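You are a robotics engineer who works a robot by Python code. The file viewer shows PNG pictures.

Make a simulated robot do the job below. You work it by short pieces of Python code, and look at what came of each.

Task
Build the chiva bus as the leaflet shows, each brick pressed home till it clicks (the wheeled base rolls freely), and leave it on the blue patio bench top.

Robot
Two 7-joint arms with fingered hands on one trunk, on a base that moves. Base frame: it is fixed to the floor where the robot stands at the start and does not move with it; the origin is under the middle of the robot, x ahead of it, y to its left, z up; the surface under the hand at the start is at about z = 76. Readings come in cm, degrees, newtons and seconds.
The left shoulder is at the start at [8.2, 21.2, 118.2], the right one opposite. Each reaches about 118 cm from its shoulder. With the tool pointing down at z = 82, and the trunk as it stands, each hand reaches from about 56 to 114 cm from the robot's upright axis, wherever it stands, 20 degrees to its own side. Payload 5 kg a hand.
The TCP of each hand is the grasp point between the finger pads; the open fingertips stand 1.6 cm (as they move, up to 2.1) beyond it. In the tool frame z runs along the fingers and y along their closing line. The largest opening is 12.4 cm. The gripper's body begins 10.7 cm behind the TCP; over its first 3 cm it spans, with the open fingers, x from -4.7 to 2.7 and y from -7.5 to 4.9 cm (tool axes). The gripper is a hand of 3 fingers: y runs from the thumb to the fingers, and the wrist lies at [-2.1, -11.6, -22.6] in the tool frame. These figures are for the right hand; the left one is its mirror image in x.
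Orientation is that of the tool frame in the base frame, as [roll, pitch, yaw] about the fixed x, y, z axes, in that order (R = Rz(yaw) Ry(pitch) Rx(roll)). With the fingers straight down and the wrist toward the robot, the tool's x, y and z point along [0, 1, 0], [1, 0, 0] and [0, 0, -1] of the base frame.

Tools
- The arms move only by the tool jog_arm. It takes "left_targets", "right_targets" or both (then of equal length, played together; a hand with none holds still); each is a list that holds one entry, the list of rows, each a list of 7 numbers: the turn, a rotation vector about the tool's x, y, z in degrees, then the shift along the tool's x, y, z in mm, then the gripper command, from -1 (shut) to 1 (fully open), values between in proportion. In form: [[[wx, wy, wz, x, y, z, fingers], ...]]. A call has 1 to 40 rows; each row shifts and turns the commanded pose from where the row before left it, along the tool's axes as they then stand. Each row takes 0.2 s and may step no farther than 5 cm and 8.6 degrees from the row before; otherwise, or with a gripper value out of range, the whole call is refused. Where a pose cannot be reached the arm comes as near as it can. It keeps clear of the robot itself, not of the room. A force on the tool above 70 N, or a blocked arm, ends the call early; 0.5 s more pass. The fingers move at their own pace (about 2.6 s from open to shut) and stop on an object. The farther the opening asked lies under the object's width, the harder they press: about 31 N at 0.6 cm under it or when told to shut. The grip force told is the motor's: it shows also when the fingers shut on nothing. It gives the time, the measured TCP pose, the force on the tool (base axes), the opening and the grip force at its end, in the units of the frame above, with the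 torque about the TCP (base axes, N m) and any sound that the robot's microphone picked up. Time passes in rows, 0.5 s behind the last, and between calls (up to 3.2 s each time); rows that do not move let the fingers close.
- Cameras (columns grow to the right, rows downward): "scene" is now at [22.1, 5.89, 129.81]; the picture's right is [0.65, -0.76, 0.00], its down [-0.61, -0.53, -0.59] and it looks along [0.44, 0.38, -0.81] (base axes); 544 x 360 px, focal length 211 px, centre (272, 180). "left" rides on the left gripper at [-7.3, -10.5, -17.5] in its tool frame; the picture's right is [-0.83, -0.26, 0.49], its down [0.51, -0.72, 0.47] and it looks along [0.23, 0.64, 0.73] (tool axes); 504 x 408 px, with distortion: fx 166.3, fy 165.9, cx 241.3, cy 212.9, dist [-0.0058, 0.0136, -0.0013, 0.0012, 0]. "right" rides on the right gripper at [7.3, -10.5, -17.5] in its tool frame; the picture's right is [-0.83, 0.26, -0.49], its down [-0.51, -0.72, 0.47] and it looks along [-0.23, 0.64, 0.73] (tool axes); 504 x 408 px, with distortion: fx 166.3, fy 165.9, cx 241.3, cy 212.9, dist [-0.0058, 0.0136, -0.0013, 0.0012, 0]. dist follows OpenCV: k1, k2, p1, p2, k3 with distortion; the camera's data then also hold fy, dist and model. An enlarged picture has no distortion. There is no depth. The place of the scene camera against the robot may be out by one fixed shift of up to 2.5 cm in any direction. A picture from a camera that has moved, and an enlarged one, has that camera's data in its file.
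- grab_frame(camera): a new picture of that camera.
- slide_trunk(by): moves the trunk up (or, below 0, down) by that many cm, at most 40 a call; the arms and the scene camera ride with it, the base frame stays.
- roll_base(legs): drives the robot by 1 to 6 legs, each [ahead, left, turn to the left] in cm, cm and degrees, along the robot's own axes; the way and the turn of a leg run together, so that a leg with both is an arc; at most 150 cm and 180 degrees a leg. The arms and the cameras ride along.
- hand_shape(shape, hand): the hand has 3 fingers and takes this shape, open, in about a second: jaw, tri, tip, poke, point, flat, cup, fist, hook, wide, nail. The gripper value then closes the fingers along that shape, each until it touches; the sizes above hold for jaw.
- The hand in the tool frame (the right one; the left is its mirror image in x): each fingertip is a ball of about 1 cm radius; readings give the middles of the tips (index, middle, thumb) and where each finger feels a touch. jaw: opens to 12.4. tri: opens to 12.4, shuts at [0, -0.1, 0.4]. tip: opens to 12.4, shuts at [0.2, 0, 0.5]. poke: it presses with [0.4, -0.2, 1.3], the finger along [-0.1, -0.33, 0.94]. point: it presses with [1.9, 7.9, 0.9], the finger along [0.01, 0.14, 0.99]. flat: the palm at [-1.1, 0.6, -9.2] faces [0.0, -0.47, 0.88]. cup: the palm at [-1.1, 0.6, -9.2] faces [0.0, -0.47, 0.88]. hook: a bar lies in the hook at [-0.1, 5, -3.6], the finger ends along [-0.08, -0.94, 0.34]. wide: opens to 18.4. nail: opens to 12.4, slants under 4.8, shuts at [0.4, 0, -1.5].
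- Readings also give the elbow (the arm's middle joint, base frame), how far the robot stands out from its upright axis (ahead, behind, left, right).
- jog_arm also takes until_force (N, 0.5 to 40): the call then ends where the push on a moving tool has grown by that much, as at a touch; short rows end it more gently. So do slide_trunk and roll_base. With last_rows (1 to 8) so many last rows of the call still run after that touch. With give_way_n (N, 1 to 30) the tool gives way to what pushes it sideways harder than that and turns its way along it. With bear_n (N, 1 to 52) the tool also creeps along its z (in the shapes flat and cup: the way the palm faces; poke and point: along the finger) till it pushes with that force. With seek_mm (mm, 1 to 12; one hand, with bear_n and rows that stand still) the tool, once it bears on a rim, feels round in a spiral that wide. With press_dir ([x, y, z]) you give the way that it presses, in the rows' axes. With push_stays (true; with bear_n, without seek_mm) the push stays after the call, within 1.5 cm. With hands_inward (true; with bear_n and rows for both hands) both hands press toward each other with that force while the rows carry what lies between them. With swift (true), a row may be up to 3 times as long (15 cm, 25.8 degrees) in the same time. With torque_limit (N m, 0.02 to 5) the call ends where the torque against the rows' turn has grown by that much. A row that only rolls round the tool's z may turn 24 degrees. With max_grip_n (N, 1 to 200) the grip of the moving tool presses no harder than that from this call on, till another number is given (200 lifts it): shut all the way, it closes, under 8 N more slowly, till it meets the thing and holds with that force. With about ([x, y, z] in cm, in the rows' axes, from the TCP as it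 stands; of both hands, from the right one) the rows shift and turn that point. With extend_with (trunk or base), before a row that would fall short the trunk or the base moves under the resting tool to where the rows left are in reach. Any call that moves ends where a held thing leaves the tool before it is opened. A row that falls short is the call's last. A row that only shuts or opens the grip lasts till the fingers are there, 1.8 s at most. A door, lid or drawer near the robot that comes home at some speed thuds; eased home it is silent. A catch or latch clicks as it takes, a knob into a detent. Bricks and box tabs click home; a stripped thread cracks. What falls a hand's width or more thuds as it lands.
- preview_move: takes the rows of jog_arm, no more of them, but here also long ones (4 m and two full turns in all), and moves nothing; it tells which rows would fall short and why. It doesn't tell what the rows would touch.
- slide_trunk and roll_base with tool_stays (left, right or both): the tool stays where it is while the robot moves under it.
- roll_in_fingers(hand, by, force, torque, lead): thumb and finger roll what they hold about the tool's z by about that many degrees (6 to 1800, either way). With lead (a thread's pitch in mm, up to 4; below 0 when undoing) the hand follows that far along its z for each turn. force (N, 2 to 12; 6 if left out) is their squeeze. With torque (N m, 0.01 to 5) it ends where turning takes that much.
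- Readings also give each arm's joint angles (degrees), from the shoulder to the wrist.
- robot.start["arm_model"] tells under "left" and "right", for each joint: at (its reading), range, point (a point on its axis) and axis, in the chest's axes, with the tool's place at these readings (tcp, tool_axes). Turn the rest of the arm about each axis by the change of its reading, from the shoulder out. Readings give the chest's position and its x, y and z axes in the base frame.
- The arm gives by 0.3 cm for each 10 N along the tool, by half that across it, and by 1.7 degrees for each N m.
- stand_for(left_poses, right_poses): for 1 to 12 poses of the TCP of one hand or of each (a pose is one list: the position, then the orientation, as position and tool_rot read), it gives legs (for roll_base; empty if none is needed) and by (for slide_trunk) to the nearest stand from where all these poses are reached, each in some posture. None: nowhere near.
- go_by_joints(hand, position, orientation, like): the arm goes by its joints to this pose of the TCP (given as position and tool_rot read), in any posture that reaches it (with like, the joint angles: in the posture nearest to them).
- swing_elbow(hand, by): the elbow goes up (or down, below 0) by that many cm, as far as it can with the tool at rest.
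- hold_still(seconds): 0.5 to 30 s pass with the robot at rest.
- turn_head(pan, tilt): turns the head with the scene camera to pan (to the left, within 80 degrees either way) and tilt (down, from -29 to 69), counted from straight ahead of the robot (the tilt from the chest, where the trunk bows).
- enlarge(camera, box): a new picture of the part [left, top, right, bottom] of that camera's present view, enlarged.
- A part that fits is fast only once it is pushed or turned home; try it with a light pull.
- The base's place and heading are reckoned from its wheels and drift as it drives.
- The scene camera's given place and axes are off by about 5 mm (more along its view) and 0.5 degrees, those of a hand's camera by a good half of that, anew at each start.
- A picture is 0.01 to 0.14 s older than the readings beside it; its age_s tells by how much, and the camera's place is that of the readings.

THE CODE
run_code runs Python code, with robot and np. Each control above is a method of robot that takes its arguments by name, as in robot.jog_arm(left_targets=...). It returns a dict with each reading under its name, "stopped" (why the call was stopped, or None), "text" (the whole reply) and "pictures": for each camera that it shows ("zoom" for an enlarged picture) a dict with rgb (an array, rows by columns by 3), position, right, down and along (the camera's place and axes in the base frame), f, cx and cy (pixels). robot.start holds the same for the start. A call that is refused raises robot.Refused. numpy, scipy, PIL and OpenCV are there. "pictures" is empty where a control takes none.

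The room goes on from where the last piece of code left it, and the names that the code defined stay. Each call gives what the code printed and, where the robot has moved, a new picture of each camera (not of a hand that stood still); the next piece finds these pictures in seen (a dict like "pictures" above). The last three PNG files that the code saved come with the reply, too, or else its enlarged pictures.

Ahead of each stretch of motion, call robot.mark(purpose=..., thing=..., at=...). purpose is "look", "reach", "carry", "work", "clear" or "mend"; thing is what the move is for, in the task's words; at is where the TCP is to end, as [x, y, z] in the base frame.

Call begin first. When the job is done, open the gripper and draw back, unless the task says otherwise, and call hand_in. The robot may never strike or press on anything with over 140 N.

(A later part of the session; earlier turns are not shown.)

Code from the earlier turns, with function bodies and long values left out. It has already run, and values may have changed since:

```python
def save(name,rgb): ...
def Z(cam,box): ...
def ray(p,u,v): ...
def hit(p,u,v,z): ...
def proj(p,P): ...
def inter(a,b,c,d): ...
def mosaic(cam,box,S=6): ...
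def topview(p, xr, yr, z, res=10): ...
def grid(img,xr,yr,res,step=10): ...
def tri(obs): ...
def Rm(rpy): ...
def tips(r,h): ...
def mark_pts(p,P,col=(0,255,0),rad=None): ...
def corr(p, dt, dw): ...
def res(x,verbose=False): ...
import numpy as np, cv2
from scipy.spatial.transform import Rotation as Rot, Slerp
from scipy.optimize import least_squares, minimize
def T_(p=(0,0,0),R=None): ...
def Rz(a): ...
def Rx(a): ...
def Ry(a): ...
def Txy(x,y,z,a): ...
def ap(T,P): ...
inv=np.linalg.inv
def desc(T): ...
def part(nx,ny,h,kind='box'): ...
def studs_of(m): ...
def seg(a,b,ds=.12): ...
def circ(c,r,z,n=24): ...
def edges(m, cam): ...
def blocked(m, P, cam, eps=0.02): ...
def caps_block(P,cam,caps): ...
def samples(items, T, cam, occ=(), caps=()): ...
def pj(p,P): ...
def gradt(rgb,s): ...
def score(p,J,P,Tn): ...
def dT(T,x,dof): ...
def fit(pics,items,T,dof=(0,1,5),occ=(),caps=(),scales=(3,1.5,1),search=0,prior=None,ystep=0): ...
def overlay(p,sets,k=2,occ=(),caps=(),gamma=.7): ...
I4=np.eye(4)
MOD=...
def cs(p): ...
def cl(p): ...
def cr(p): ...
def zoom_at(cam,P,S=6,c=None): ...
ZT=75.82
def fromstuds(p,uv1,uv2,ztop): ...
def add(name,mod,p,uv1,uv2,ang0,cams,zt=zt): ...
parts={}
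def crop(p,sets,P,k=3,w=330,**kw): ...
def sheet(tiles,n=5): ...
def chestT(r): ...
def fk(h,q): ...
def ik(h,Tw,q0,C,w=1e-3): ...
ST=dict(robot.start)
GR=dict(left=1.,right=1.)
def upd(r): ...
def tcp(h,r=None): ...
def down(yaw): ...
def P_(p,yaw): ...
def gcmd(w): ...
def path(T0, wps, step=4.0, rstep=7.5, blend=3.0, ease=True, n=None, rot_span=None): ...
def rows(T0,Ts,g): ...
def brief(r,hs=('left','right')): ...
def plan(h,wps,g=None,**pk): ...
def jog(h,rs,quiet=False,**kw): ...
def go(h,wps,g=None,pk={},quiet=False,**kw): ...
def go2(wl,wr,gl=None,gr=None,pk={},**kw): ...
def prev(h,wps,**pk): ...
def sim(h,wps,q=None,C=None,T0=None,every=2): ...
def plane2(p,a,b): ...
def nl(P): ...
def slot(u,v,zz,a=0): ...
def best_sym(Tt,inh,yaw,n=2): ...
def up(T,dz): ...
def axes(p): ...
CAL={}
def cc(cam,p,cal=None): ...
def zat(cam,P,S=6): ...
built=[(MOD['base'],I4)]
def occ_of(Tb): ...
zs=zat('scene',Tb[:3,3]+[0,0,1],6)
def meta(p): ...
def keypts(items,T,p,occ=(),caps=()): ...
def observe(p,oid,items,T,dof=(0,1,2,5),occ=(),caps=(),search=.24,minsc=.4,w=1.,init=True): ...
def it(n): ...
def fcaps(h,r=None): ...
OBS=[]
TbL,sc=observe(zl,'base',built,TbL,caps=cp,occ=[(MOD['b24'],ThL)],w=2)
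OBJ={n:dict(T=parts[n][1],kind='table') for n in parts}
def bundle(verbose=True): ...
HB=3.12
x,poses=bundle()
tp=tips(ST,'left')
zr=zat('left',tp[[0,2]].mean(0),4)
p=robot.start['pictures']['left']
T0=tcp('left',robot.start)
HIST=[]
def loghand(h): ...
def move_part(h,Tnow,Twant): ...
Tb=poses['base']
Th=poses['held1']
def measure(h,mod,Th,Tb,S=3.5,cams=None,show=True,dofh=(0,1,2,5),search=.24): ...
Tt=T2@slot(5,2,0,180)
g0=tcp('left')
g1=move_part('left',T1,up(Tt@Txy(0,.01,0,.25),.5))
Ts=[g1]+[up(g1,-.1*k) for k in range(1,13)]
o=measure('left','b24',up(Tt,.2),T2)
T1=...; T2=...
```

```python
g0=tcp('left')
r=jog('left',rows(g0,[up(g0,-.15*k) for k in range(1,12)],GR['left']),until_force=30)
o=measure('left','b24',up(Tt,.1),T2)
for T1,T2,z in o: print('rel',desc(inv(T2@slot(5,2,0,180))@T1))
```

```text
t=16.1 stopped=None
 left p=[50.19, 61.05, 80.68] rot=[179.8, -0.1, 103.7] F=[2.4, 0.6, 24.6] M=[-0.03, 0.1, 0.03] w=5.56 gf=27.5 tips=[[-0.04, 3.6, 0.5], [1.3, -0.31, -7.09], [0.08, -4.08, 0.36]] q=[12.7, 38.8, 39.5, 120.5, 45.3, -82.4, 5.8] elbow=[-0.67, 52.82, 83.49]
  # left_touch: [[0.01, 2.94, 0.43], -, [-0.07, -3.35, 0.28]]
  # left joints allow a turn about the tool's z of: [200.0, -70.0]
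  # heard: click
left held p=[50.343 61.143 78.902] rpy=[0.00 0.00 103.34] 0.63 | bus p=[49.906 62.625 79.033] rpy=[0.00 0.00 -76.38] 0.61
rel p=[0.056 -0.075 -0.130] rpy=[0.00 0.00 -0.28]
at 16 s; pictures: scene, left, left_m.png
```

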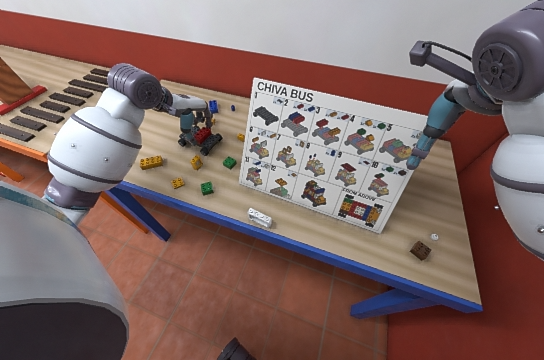

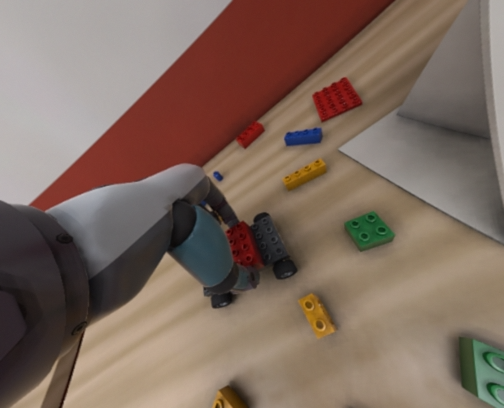

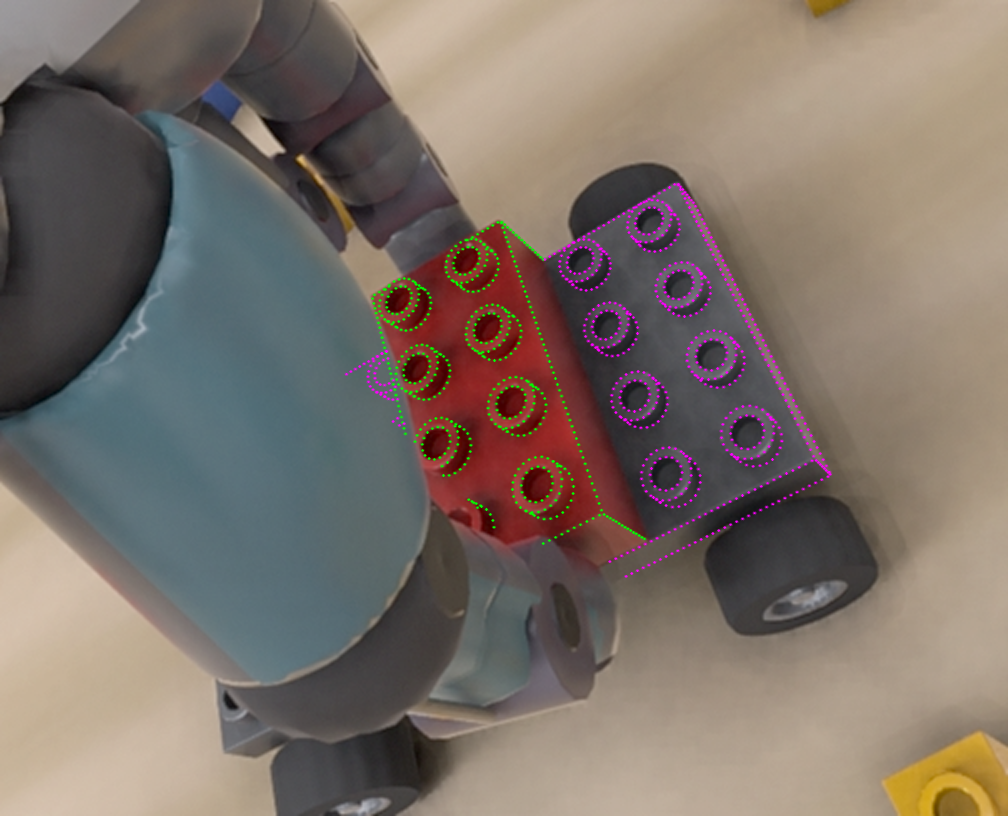

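```python
import inspect
def bundle(verbose=True):
    ids=sorted({o['oid'] for o in OBS}); off={}; x0=[*CAL['scene'],*CAL['left'],*CAL['right'],ZT,HB]
    for n in ids:
        T=OBJ[n]['T']; off[n]=len(x0); x0+=[T[0,3],T[1,3],np.degrees(np.arctan2(T[1,0],T[0,0]))]
        if OBJ[n]['kind']=='held': x0+=[T[2,3]]
    # one small pose noise per hand-camera stand
    keys=sorted({(o['cam'],tuple(np.round(o['p']['position'],2))) for o in OBS if o['cam']!='scene'}); ko={}
    for k in keys: ko[k]=len(x0); x0+=[0]*6
    def pose(x,n):
        a=x[off[n]:]; k=OBJ[n]['kind']
        return Txy(a[0],a[1],x[18] if k=='table' else x[18]+x[19] if k=='base' else a[3],a[2])
    def f(x):
        cal=dict(scene=x[:6],left=x[6:12],right=x[12:18])
        r=[x[:3]/2,x[3:6]/.4,x[6:9]/[.25,.25,.45],x[9:12]/.3,x[12:15]/[.25,.25,.45],x[15:18]/.3,[(x[18]-76)/.5]]
        for o in OBS:
            c=cal[o['cam']]
            if o['cam']!='scene': j=ko[(o['cam'],tuple(np.round(o['p']['position'],2)))]; c=c+x[j:j+6]
            r.append(((pj(cc(o['cam'],o['p'],c),ap(pose(x,o['oid']),o['P']))-o['uv'])*o['w']/3.).ravel())
        for n in ids:
            b=OBJ[n]
            if b['kind']=='held':
                t=(inv(b['tcp'])@pose(x,n))[:3,3]; r.append([(t[1]-b['y'])/.08,(t[2]-(b['zg']-x[18]))/.12,(t[0]-b.get('x',0))/b.get('sx',.15)])
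        for j in ko.values(): r.append(x[j:j+6]/[.05,.05,.05,.08,.08,.08])
        return np.concatenate(r)
    s=least_squares(f,np.array(x0,float),x_scale='jac')
    x=s.x
    if verbose:
        print(np.round(x[:18].reshape(3,6),3),np.round(x[18:20],3)); k=19
        out=[]
        for o in OBS:
            e=s.fun[k:k+32]*3/o['w']; k+=32; out.append('%s/%s %.1f'%(o['cam'][0],o['oid'],np.sqrt((e**2).mean())))
        print(', '.join(out)); print(np.round(s.fun[k:],1))
    return x,{n:pose(x,n) for n in ids}
def adopt(x,poses):
    global ZT,HB
    CAL['scene'],CAL['left'],CAL['right']=x[:6].copy(),x[6:12].copy(),x[12:18].copy(); ZT,HB=x[18],x[19]
    for n,T in poses.items():
        OBJ[n]['T']=T
        if n in parts: parts[n][1]=T
x,poses=bundle(); adopt(x,poses)
built.append((MOD['b24'],slot(5,2,0)))
def yawof(T,ax=0): return np.degrees(np.arctan2(T[1,ax],T[0,ax]))
def near(a,ref,per=180): return ref+(a-ref+per/2)%per-per/2
def leave(h,wps,g_open,g_next,unload=1.0,pk={},nrel=2,**kw):
    T0=tcp(h); Ts=path(T0,wps,**pk)
    rs=rows(T0,[up(T0,unload)],g_open)+[[0,0,0,0,0,0,g_open]]*(nrel-1)
    g=np.full(len(Ts),g_next); 
    for i,T in enumerate(Ts):
        if T[2,3]<T0[2,3]+2.5 and i<len(Ts)-2: g[i]=g_open
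        else: break
    return jog(h,rs+rows(T0,Ts,g),**kw)
pB=parts['blue24'][1]; yw=near(yawof(pB,1),50); print(desc(pB),yw)
robot.mark(purpose='reach',thing='blue 2x4 brick',at=[float(pB[0,3]),float(pB[1,3]),77.7])
Tg_=P_((pB[0,3],pB[1,3],ZT+1.85),yw)
r=leave('left',[up(tcp('left'),5),up(Tg_,7),up(Tg_,3)],gcmd(7.8),gcmd(7.8),unload=1.2)
print(desc(up(Tg_,3))); print(desc(loghand('left')))
```

```text
[[ 0.553 -1.658  1.409  0.048  0.03   0.042]
 [-0.028  0.221 -0.282 -0.07   0.021 -0.107]
 [ 0.123 -0.013 -0.071 -0.003  0.107 -0.09 ]] [75.79   3.191]
s/redA 0.0, s/yel24 0.0, s/blue24 0.4, s/greenA 0.3, s/greenB 0.4, s/yp 0.1, s/winA 0.5, s/wind 0.2, s/base 0.2, s/brown 0.1, l/redB 0.1, l/greenA 0.1, l/greenB 0.3, l/winA 0.4, l/y14 0.2, l/b14 0.2, l/roof 0.2, l/base 0.4, r/brown 0.2, l/redB 0.1, l/greenA 0.1, l/winA 0.2, l/y14 0.1, l/b14 0.2, l/roof 0.3, l/held1 0.2, l/base 0.1, s/held1 0.4, s/base 0.2
[ 0.4 -0.6  0.3 -0.2  0.8 -0.3 -0.9 -0.1  0.2  0.2 -0.6  0.2  0.9  0.1
 -0.3  0.1 -0.  -0.  -0.   0.1 -0.1]
p=[65.819 74.864 75.790] rpy=[0.00 0.00 -35.17] 54.832862262577635
t=19.0 stopped=None
 left p=[65.65, 74.94, 80.5] rot=[-179.8, -0.1, 144.7] F=[-0.3, -0.2, -0.5] M=[-0.03, -0.02, 0.0] w=7.73 gf=0.0 tips=[[-0.02, 4.97, 0.41], [1.25, -0.39, -5.67], [0.0, -5.01, 0.31]] q=[41.0, 47.1, 16.8, 92.8, 19.5, -86.3, 40.2] elbow=[16.83, 57.12, 87.66]
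  # left joints allow a turn about the tool's z of: [200.0, -170.0]
p=[65.819 74.864 80.640] rpy=[-180.00 0.00 144.83]
p=[-7.410 -10.501 -17.566] rpy=[32.92 -29.57 -162.83]
at 19 s; pictures: scene, left
```

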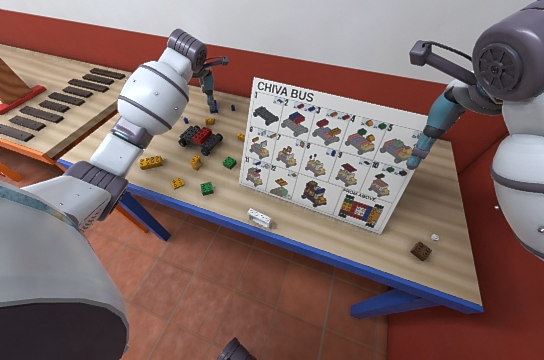

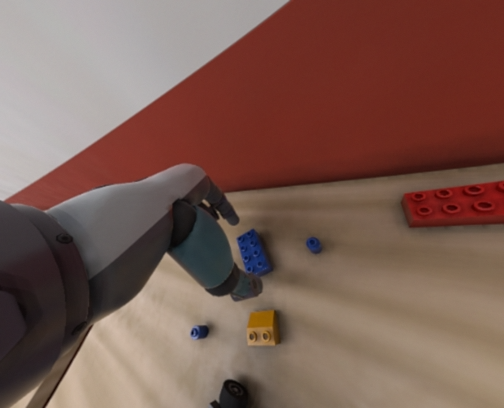

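```python
cp=fcaps('left')
tl=[]
for n in ['blue24','slope','redB']:
    q=zat('left',parts[n][1][:3,3]+[0,0,1],5 if n!='redB' else 3); T,sc=observe(q,n,it(n),parts[n][1],search=.32,minsc=.5,caps=cp,w=2 if n=='blue24' else 1); print(n,desc(T),round(sc,2),np.round(T[:3,3]-parts[n][1][:3,3],2))
    tl.append(crop(q,[(it(n),T)],T[:3,3]+[0,0,1],k=2,w=500,caps=cp))
save('a.png',sheet(tl,3))
x,poses=bundle(); adopt(x,poses)
def busfit(cam='scene',T=None,search=.4,S=6,caps=(),occ=(),show='b.png',dof=(0,1,5),ystep=0):
    T=BUS if T is None else T
    z=zat(cam,T[:3,3]+[0,0,2],S); T=T.copy(); T[2,3]=ZT+HB
    T,sc=fit([z],built,T,dof=dof,search=search,caps=caps,occ=occ,ystep=ystep); print('bus',cam,desc(T),round(sc,2))
    if show: save(show,overlay(z,[(built,T)],caps=caps,occ=occ))
    return T
BUS=busfit(T=poses['base'])
print(desc(poses['base']),desc(parts['blue24'][1]))
```

```text
blue24 p=[65.736 74.818 75.810] rpy=[0.00 0.00 -35.35] 0.72 [-0.08 -0.05  0.02]
slope p=[59.145 68.823 75.799] rpy=[0.00 0.00 41.41] 0.71 [-0.27 -0.12 -0.02]
redB p=[79.382 58.761 75.824] rpy=[0.00 0.00 -152.68] 0.55 [-0.15 -0.1   0.03]
[[ 0.635 -1.596  1.432  0.073  0.008  0.053]
 [ 0.025  0.171 -0.267 -0.075  0.062 -0.108]
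 [ 0.135 -0.005 -0.084 -0.013  0.117 -0.098]] [75.791  3.192]
s/redA 0.0, s/yel24 0.0, s/blue24 0.4, s/greenA 0.3, s/greenB 0.4, s/yp 0.1, s/winA 0.5, s/wind 0.2, s/base 0.2, s/brown 0.1, l/redB 0.1, l/greenA 0.1, l/greenB 0.3, l/winA 0.4, l/y14 0.2, l/b14 0.2, l/roof 0.2, l/base 0.4, r/brown 0.2, l/redB 0.2, l/greenA 0.1, l/winA 0.2, l/y14 0.1, l/b14 0.2, l/roof 0.2, l/held1 0.2, l/base 0.1, s/held1 0.5, s/base 0.1, l/blue24 0.0, l/slope 0.0, l/redB 0.1
[ 0.4 -0.5 -0.3 -0.2  1.  -0.7 -1.   0.   0.3  0.2 -0.6  0.4  0.8  0.1
 -0.2  0.  -0.3  0.2  0.1 -0.1 -0.2  0.1 -0.  -0.  -0.   0.1 -0.1]
bus scene p=[49.833 62.298 78.983] rpy=[0.00 0.00 -75.41] 0.73
p=[49.754 62.595 78.983] rpy=[0.00 0.00 -76.52] p=[65.832 74.807 75.791] rpy=[0.00 0.00 -35.35]
at 19 s; pictures: a.png, b.png
```

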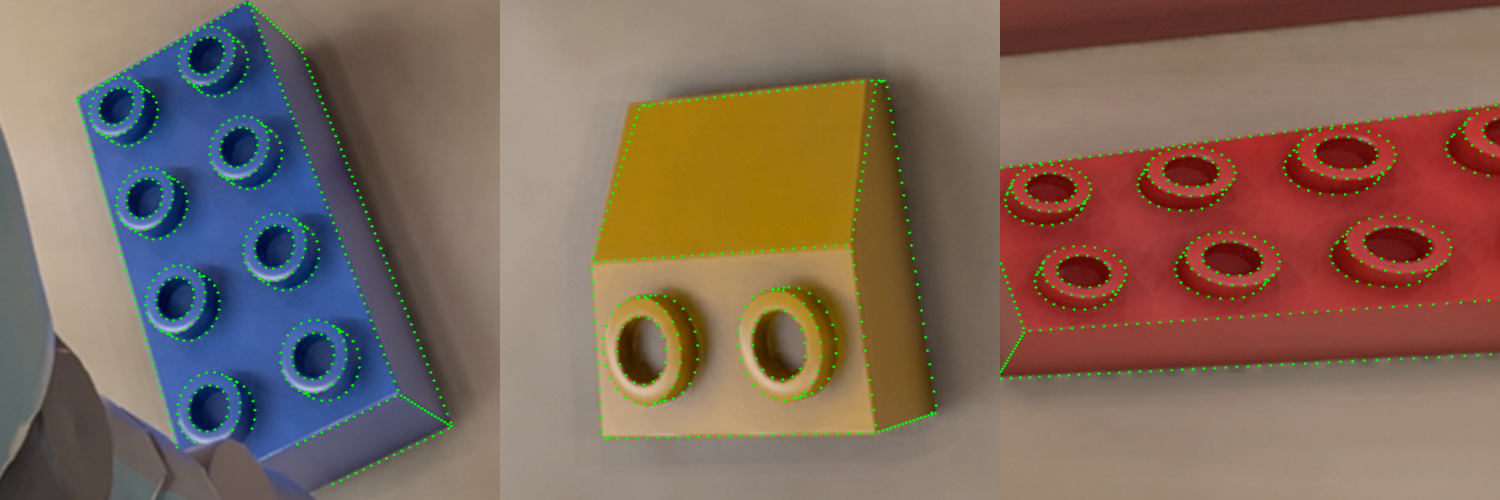

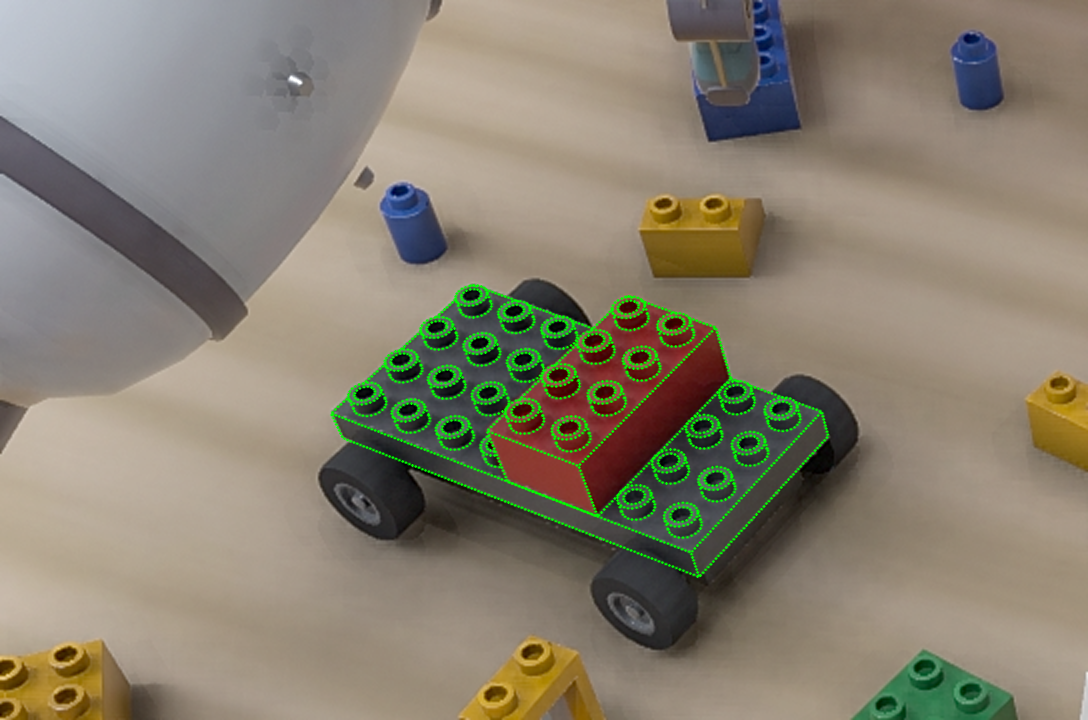

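```python
MOD['slope']['lo']=.48
def mk(purpose,thing,T): robot.mark(purpose=purpose,thing=thing,at=[round(float(x),2) for x in T[:3,3]])
def grasp(h,Tg,w,step=1.5,**kw):
    r=go(h,[Tg],pk=dict(step=step),until_force=6,quiet=True)
    if r['stopped']: brief(r,(h,)); return None
    return jog(h,[[0,0,0,0,0,0,gcmd(w)]]*2,**kw)
def inhand(h,Tpart):
    D=inv(tcp(h))@Tpart; t=ST.get(h+'_touch')
    if t and t[0] and t[2]: D[1,3]=(t[0][1]+t[2][1])/2
    return D
pB=parts['blue24'][1]; yw=near(yawof(pB,1),50)
Tg_=P_((pB[0,3],pB[1,3],ZT+1.85),yw)@T_((0,.17,0))
r=grasp('left',Tg_,4.8)
if r:
    zg_=ST['left_position'][2]
    inh=inhand('left',pB); print('inh',desc(inh))
    Tt=best_sym(BUS@slot(3,2,0),inh,13); goal=Tt@inv(inh); off=T_(-.35*BUS[:3,0])
    mk('carry','blue 2x4 brick',goal)
    r=go('left',[up(tcp('left'),6.5),up(off@goal,3.6),up(off@goal,.75)],pk=dict(step=3,blend=1.2)); print(desc(up(off@goal,.75)))
    o=measure('left','b24',tcp('left')@inh,BUS,cams=['left','scene'],search=.32)
    for T1,T2,z in o: print('rel',desc(inv(best_sym(T2@slot(3,2,0),inh,13))@T1))
```

```text
t=21.7 stopped=None
 left p=[66.21, 75.13, 77.62] rot=[180.0, 0.0, 144.9] F=[-1.3, 1.0, 3.2] M=[0.08, -0.1, 0.06] w=5.64 gf=31.0 tips=[[0.0, 3.88, 0.48], [1.29, -0.49, -6.19], [0.02, -3.82, 0.24]] q=[40.4, 45.8, 16.1, 90.9, 18.1, -83.3, 40.4] elbow=[16.66, 55.8, 86.37]
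  # left_touch: [[0.05, 3.38, 0.61], -, [-0.03, -3.1, 0.23]]
  # left joints allow a turn about the tool's z of: [160.0, -160.0]
inh p=[0.124 0.140 1.829] rpy=[180.00 0.00 -179.75]
t=24.6 stopped=None
 left p=[49.0, 63.88, 81.47] rot=[179.8, 0.2, 104.8] F=[-0.3, -0.9, 0.1] M=[-0.05, -0.01, -0.03] w=5.44 gf=31.4 tips=[[-0.03, 3.89, 0.53], [1.25, -0.28, -7.09], [-0.18, -3.86, 0.3]] q=[11.1, 40.0, 42.9, 119.0, 47.8, -82.3, 4.7] elbow=[-1.32, 53.71, 84.19]
  # left_touch: [[-0.14, 3.28, 0.49], -, [-0.19, -3.16, 0.31]]
  # left joints allow a turn about the tool's z of: [200.0, -70.0]
p=[49.238 64.029 81.562] rpy=[180.00 0.00 104.84]
left held p=[49.386 64.053 79.440] rpy=[0.20 -0.20 -74.76] 0.62 | bus p=[49.928 62.323 78.955] rpy=[0.00 0.00 -75.54] 0.67
scene held p=[49.214 63.958 79.641] rpy=[0.20 -0.20 -74.80] 0.63 | bus p=[49.849 62.309 78.983] rpy=[0.00 0.00 -75.78] 0.75
rel p=[-0.211 -0.093 0.485] rpy=[0.20 -0.20 0.78]
rel p=[-0.154 -0.211 0.658] rpy=[0.20 -0.20 0.98]
at 25 s; pictures: scene, left, left_m.png, scene_m.png
```

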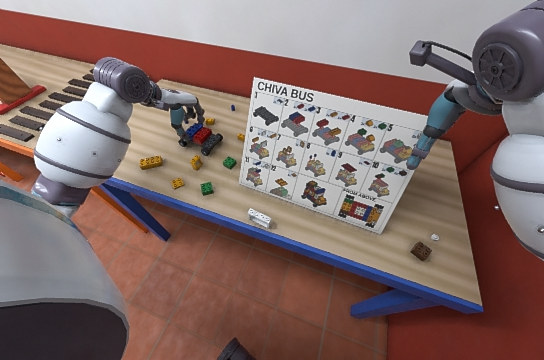

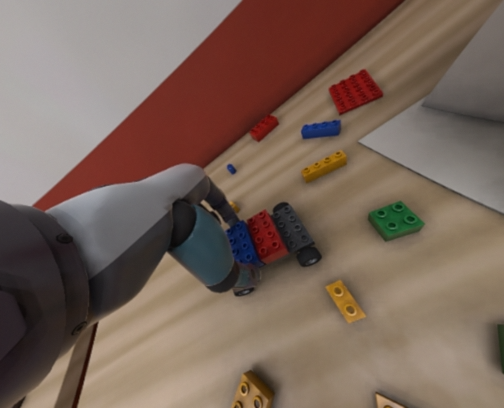

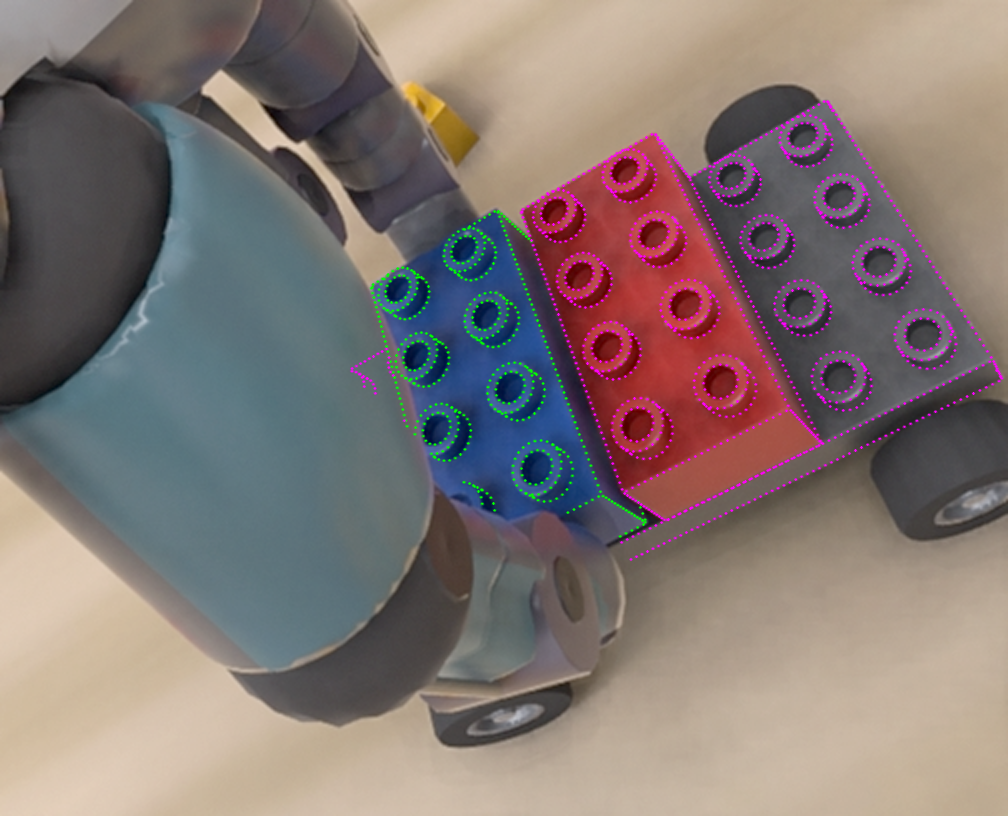

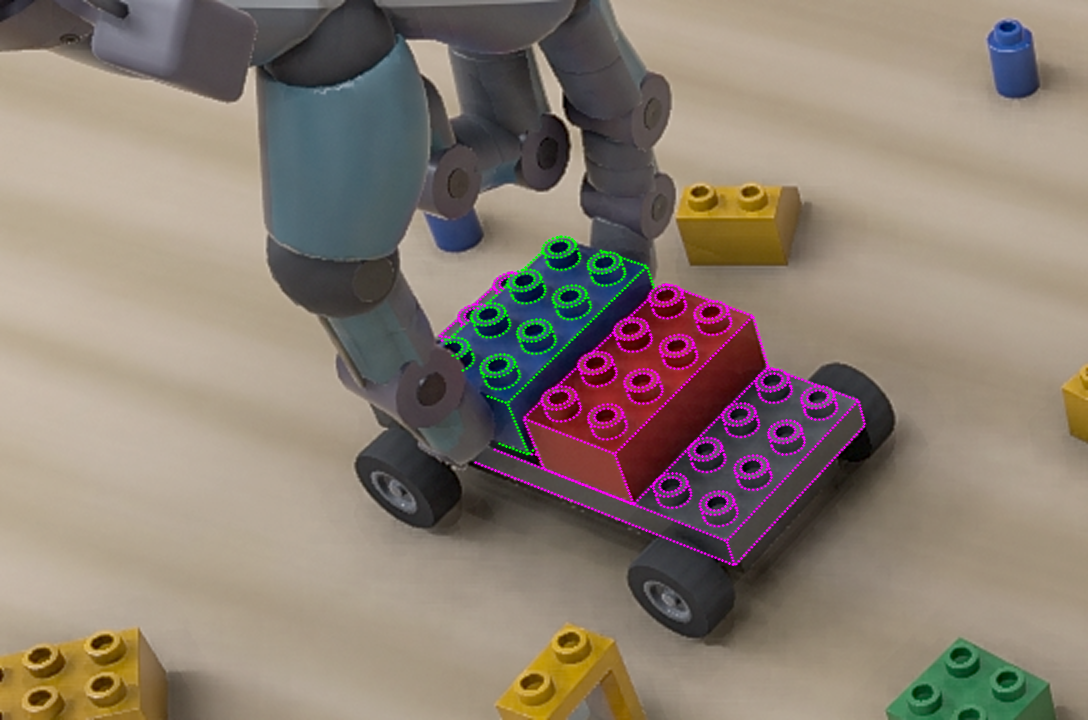

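```python
lib3=r'''
def rawtcp(h,r=None):
    r=r or ST; return T_(r[h+'_position'],Rm(r[h+'_tool_rot']))
CAMP={}
def camT(h):
    p=robot.grab_frame(camera=h)['pictures'][h]; U,_,V=np.linalg.svd(axes(p)); return T_(p['position'],U@V)
def sync(h):
    C=camT(h); CAMP[h]=C; HIST.append((h,inv(rawtcp(h))@C))
def Dmean(h):
    Ds=[d for k,d in HIST if k==h]
    return T_(np.mean([d[:3,3] for d in Ds],0),Rot.from_matrix([d[:3,:3] for d in Ds]).mean().as_matrix())
DFIX={}
def tcp(h,r=None):
    if r is not None and r is not ST or h not in CAMP: return rawtcp(h,r)
    return CAMP[h]@inv(DFIX[h] if h in DFIX else Dmean(h))
def jog(h,rs,quiet=False,**kw):
    r=upd(robot.jog_arm(**{h+'_targets':[rs]},**kw)); GR[h]=rs[-1][6]
    if h+'_touch' not in r: ST[h+'_touch']=None
    sync(h)
    if not quiet: brief(r,(h,))
    return r
def fuse(o,Tslot,zprior=None,sz=.1):
    # relative pose of the held part in its slot's frame, from each camera's own pair of fits
    A=np.zeros((3,3)); b=np.zeros(3); ys=[]; ws=[]
    for T1,T2,z in o:
        S=T2@Tslot; D=inv(S)@T1; d=S[:3,:3].T@(T1[:3,3]+[0,0,1.5]-z['position']); d/=np.linalg.norm(d)
        sl,sd=(.04,1.) if z['cam']=='scene' else (.02,.2)
        W=np.outer(d,d)/sd**2+(np.eye(3)-np.outer(d,d))/sl**2; A+=W; b+=W@D[:3,3]
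        ys.append(near(yawof(D),0,90)); ws.append(1 if z['cam']=='scene' else 3)
        print('  rel',z['cam'],np.round(D[:3,3],3),round(ys[-1],2))
    if zprior is not None: A[2,2]+=1/sz**2; b[2]+=zprior/sz**2
    p=np.linalg.solve(A,b); y=np.average(ys,weights=ws); print('  fused',np.round(p,3),round(y,2),'z prior',None if zprior is None else round(zprior,2))
    return Txy(*p,y)
def press(h,S,rel,F=26,zc=.55,depth=2.2,dz=.22,bias=(0,0),yawk=.8,**kw):
    g0=tcp(h); Tn=S@rel; zc=min(zc,max(rel[2,3],.5))
    g1=S@Txy(bias[0],bias[1],zc,yawof(rel)*(1-yawk))@inv(Tn)@g0
    Ts=[g1,up(g1,-.03)]+[up(g1,-.03-dz*k) for k in range(1,int(depth/dz)+1)]
    return jog(h,rows(g0,Ts,GR[h]),until_force=F,**kw)
'''
open('movelib3.py','w').write(lib3); exec(lib3)
sync('left'); print(desc(tcp('left')),desc(rawtcp('left')))
sl=slot(3,2,0); zp=(rawtcp('left')@inh)[2,3]-(ZT+HB)
rel=fuse(o,sl,zp)
mk('work','blue 2x4 brick',goal)
r=press('left',o[0][1]@sl,rel)
o=measure('left','b24',o[0][1]@sl,o[0][1],cams=['left','scene'],search=.24); rel=fuse(o,sl)
```

```text
p=[49.089 63.963 81.400] rpy=[179.99 0.23 104.82] p=[49.000 63.880 81.470] rpy=[179.80 0.20 104.80]
  rel left [-0.211 -0.093  0.485] 0.78
  rel scene [-0.154 -0.211  0.658] 0.98
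  fused [-0.153 -0.189  0.64 ] 0.83 z prior 0.66
t=27.8 stopped=stopped in row 12 (left hand): the force on the tool changed by as much as was asked; the commanded pose now lies on the row's line, as far along as the tool got
 left p=[49.57, 63.89, 80.7] rot=[179.9, 0.2, 104.0] F=[1.0, 0.6, 6.5] M=[0.02, 0.02, 0.01] w=5.45 gf=30.8 tips=[[-0.15, 3.77, 0.58], [1.25, -0.28, -7.09], [-0.16, -3.94, 0.37]] q=[11.2, 40.0, 42.1, 118.2, 47.8, -81.2, 3.9] elbow=[-1.25, 53.75, 84.36]
  # left_touch: [[-0.15, 3.17, 0.47], -, [-0.11, -3.13, 0.31]]
  # left joints allow a turn about the tool's z of: [200.0, -70.0]
  # heard: click
  # stopped in row 12 (left hand): the force on the tool changed by as much as was asked; the commanded pose now lies on the row's line, as far along as the tool got
left held p=[49.593 63.894 78.827] rpy=[0.00 0.00 -75.96] 0.62 | bus p=[49.948 62.295 78.911] rpy=[0.00 0.00 -75.79] 0.64
scene held p=[49.558 63.889 78.955] rpy=[0.00 0.00 -75.93] 0.62 | bus p=[49.960 62.318 78.955] rpy=[0.00 0.00 -75.84] 0.73
  rel left [-0.037  0.048 -0.084] -0.18
  rel scene [-0.021 -0.005  0.   ] -0.09
  fused [-0.007 -0.003 -0.002] -0.16 z prior None
at 28 s; pictures: scene, left, left_m.png, scene_m.png
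```

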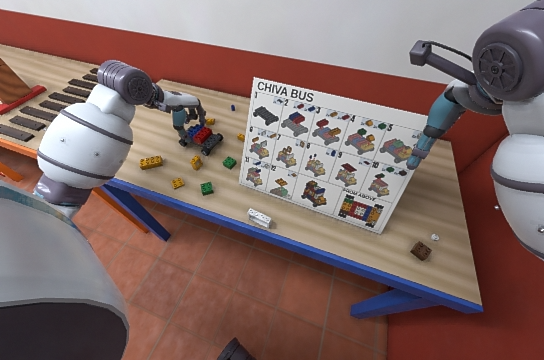

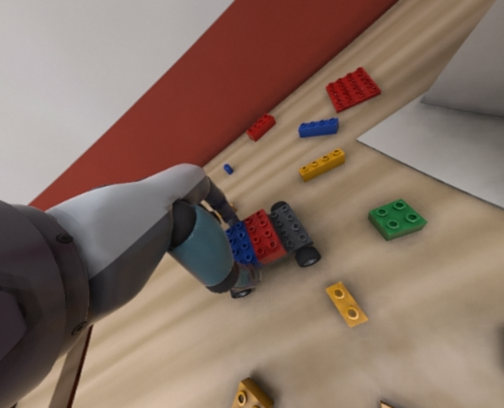

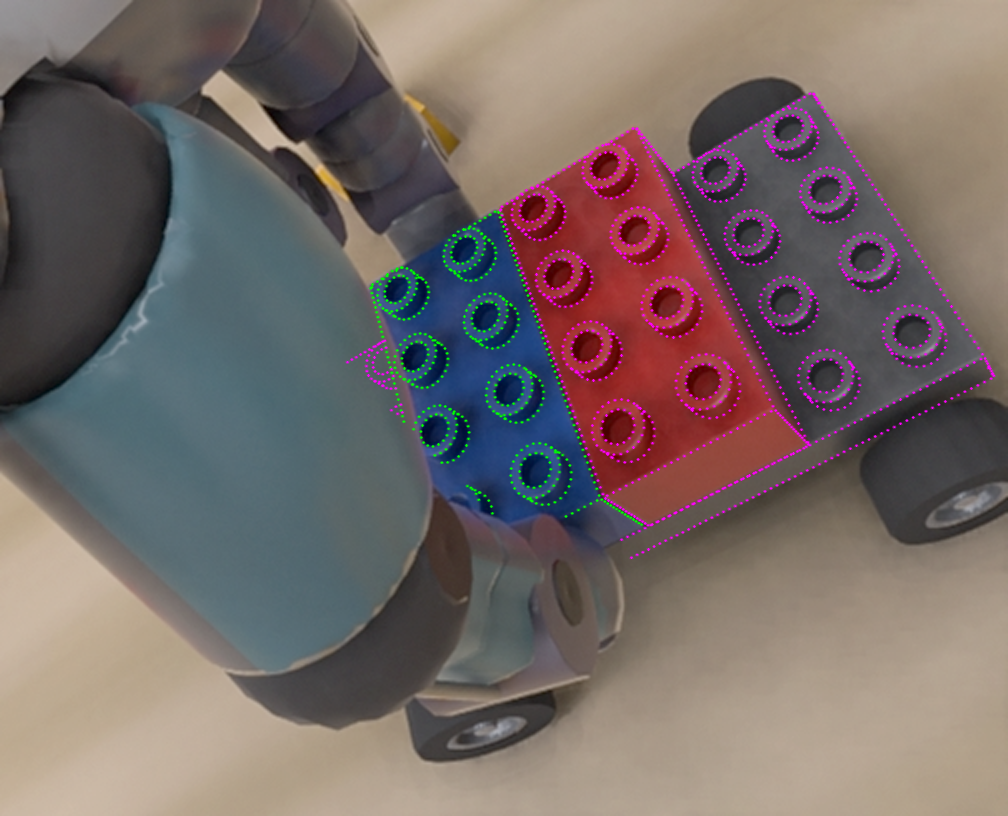

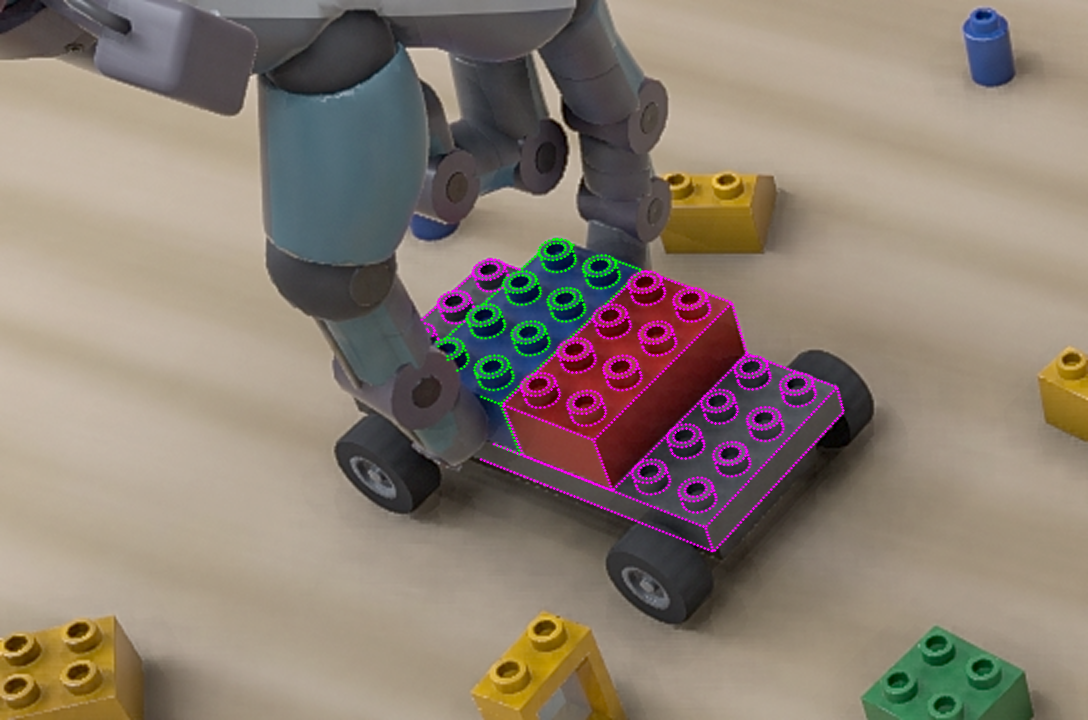

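```python
built.append((MOD['b24'],sl)); BUS=o[1][1]
pY=parts['yel24'][1]; yw=near(yawof(pY,1),-20); print(desc(pY),yw)
Tg_=P_((pY[0,3],pY[1,3],ZT+1.85),yw)@T_((.35,0,0))
sim('left',[up(tcp('left'),5),up(Tg_,7),Tg_],every=4)
mk('reach','yellow 2x4 brick',Tg_)
r=leave('left',[up(tcp('left'),5),up(Tg_,7),up(Tg_,2.5)],gcmd(7.8),gcmd(7.8),unload=.25)
print(desc(up(Tg_,2.5)),desc(tcp('left')))
```

```text
p=[32.646 66.592 75.791] rpy=[0.00 0.00 58.76] -31.242676264802924
0 [49.4 63.9 82.6] e=0.00 [ 12.  41.  43. 119.  49. -83.   5.] elbow [-1. 55. 85.] wrist [ 38.  63. 105.]
4 [41.1 65.4 85.1] e=0.00 [  5.  40.  57. 118.  70. -88. -23.] elbow [-6. 54. 86.] wrist [ 30.  69. 108.]
8 [32.8 66.9 81.4] e=0.00 [ -1.  36.  63. 112.  83. -95. -52.] elbow [-10.  52.  86.] wrist [ 24.  75. 104.]
10 [32.8 66.9 77.6] e=0.00 [ -1.  34.  60. 110.  81. -93. -55.] elbow [-10.  51.  85.] wrist [ 24.  75. 100.]
t=30.9 stopped=None
 left p=[32.68, 66.82, 80.24] rot=[180.0, -0.1, 58.7] F=[0.2, -0.1, -0.9] M=[0.01, 0.02, -0.01] w=7.78 gf=0.1 tips=[[-0.05, 4.95, 0.54], [1.28, -0.29, -5.71], [-0.01, -5.07, 0.42]] q=[-2.7, 36.4, 62.0, 111.5, 83.9, -92.9, -52.6] elbow=[-10.64, 51.78, 86.78]
  # left joints allow a turn about the tool's z of: [150.0, -330.0]
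p=[32.828 66.891 80.141] rpy=[180.00 0.00 58.76] p=[32.633 66.920 80.093] rpy=[-180.00 0.00 58.76]
at 31 s; pictures: scene, left
```

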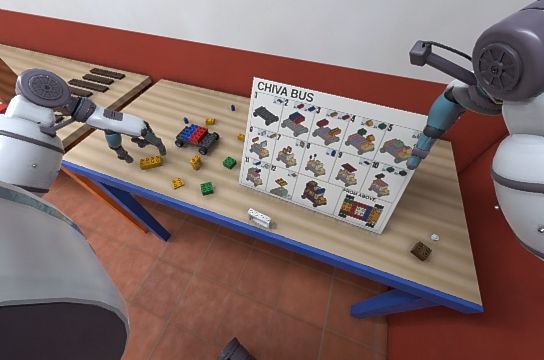

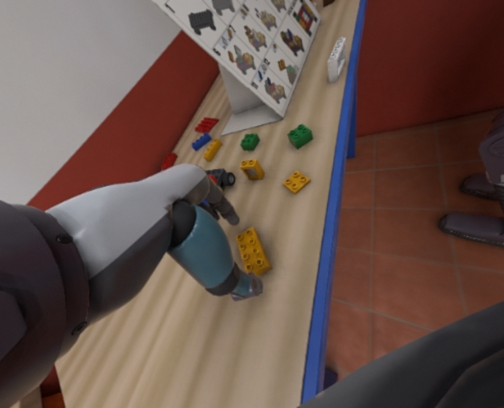

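```python
def look(h,names,main=None,search=.32):
    cp=fcaps(h); tl=[]
    for n in names:
        q=zat(h,parts[n][1][:3,3]+[0,0,1],5 if n==main else 6); T,sc=observe(q,n,it(n),parts[n][1],search=search,minsc=.5,caps=cp,w=2 if n==main else 1); print(n,desc(T),round(sc,2),np.round(T[:3,3]-parts[n][1][:3,3],2))
        tl.append(crop(q,[(it(n),T)],T[:3,3]+[0,0,1],k=2,w=400,caps=cp))
    save('a.png',sheet(tl,min(4,len(tl))))
look('left',['yel24','yp','greenB','winA','wind'],'yel24')
x,poses=bundle(); adopt(x,poses)
BUS=busfit(show=None)
pY=parts['yel24'][1]; yw=near(yawof(pY,1),-20); print(desc(pY),yw)
Tg_=P_((pY[0,3],pY[1,3],ZT+1.85),yw)@T_((.35,0,0))
r=grasp('left',Tg_,4.8)
if r:
    inh=inhand('left',pY); print('inh',desc(inh)); sl=slot(7,2,0)
    Tt=best_sym(BUS@sl,inh,13); goal=Tt@inv(inh); off=T_(.35*BUS[:3,0])
    mk('carry','yellow 2x4 brick',goal)
    r=go('left',[up(tcp('left'),6.8),up(off@goal,3.8),up(off@goal,.8)],pk=dict(step=3,blend=1.2)); print(desc(up(off@goal,.8)))
    o=measure('left','b24',tcp('left')@inh,BUS,cams=['left','scene'],search=.32)
    rel=fuse(o,sl,(tcp('left')@inh)[2,3]-(ZT+HB))
```

```text
yel24 p=[32.683 66.654 75.565] rpy=[0.00 0.00 58.64] 0.69 [ 0.04  0.06 -0.23]
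yp p=[33.670 53.527 75.550] rpy=[0.00 0.00 -107.83] 0.78 [ 0.07  0.02 -0.24]
greenB p=[38.172 44.570 75.568] rpy=[0.00 0.00 -121.30] 0.76 [ 0.09 -0.01 -0.22]
winA p=[42.321 54.248 75.364] rpy=[0.00 0.00 16.98] 0.77 [ 0.33 -0.11 -0.43]
wind p=[40.777 25.770 75.757] rpy=[0.00 0.00 13.26] 0.62 [-0.07  0.13 -0.03]
[[ 0.603 -1.519  1.364  0.103  0.061  0.089]
 [ 0.072  0.119 -0.278 -0.071 -0.002 -0.01 ]
 [ 0.165  0.015 -0.106 -0.034  0.143 -0.117]] [75.744  3.21 ]
s/redA 0.0, s/yel24 0.3, s/blue24 0.4, s/greenA 0.3, s/greenB 0.5, s/yp 0.3, s/winA 0.4, s/wind 0.3, s/base 0.2, s/brown 0.1, l/redB 0.1, l/greenA 0.1, l/greenB 0.3, l/winA 0.4, l/y14 0.2, l/b14 0.1, l/roof 0.2, l/base 0.5, r/brown 0.2, l/redB 0.2, l/greenA 0.1, l/winA 0.1, l/y14 0.1, l/b14 0.1, l/roof 0.2, l/held1 0.2, l/base 0.1, s/held1 0.4, s/base 0.1, l/blue24 0.1, l/slope 0.1, l/redB 0.2, l/yel24 0.2, l/yp 0.2, l/greenB 0.4, l/winA 0.6, l/wind 0.3
[ 0.7 -0.8 -0.3 -0.4 -0.8 -0.7  0.3 -0.4  0.  -0.3  1.6 -0.4 -1.2  0.
  0.3  0.4 -0.4  0.6  0.8  0.3 -0.1  0.3 -0.3  0.5  0.1  0.1 -0.2  0.1
  0.  -0.  -0.   0.1 -0.1]
bus scene p=[49.635 61.875 78.955] rpy=[0.00 0.00 -71.29] 0.47
p=[32.647 66.588 75.744] rpy=[0.00 0.00 58.63] -31.369122848925826
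t=33.8 stopped=None
 left p=[33.0, 66.9, 77.7] rot=[180.0, -0.1, 58.8] F=[1.0, 0.1, 0.0] M=[-0.01, -0.03, -0.01] w=5.35 gf=30.8 tips=[[0.02, 3.67, 0.47], [1.25, -0.4, -6.62], [-0.07, -4.03, 0.44]] q=[-2.1, 35.3, 60.0, 110.2, 82.3, -91.4, -54.5] elbow=[-10.6, 51.22, 85.81]
  # left_touch: [[0.02, 3.1, 0.52], -, [-0.01, -3.24, 0.37]]
  # left joints allow a turn about the tool's z of: [150.0, -330.0]
inh p=[-0.433 -0.070 1.921] rpy=[-180.00 -0.03 0.23]
t=36.6 stopped=None
 left p=[51.01, 57.46, 81.72] rot=[180.0, -0.1, 108.7] F=[-0.2, -0.3, 0.3] M=[-0.03, -0.01, 0.02] w=5.32 gf=27.5 tips=[[0.02, 3.67, 0.47], [1.35, -0.33, -7.08], [-0.12, -3.9, 0.34]] q=[13.2, 39.9, 35.3, 125.6, 40.0, -85.2, 16.7] elbow=[0.08, 53.3, 83.78]
  # left_touch: [[0.0, 3.12, 0.55], -, [-0.07, -3.29, 0.34]]
  # left joints allow a turn about the tool's z of: [210.0, -50.0]
p=[51.213 57.429 81.676] rpy=[180.00 -0.03 108.94]
left held p=[51.181 56.906 79.600] rpy=[0.14 -0.13 108.70] 0.71 | bus p=[49.796 62.018 78.633] rpy=[0.00 0.00 -71.09] 0.4
scene held p=[51.053 56.965 79.687] rpy=[0.14 -0.13 108.81] 0.71 | bus p=[49.599 61.992 78.955] rpy=[0.00 0.00 -71.08] 0.4
  rel left [ 0.485 -0.347  0.967] -0.21
  rel scene [ 0.427 -0.255  0.732] -0.11
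  fused [ 0.408 -0.227  0.749] -0.18 z prior 0.73
at 37 s; pictures: scene, left, a.png, left_m.png, scene_m.png
```

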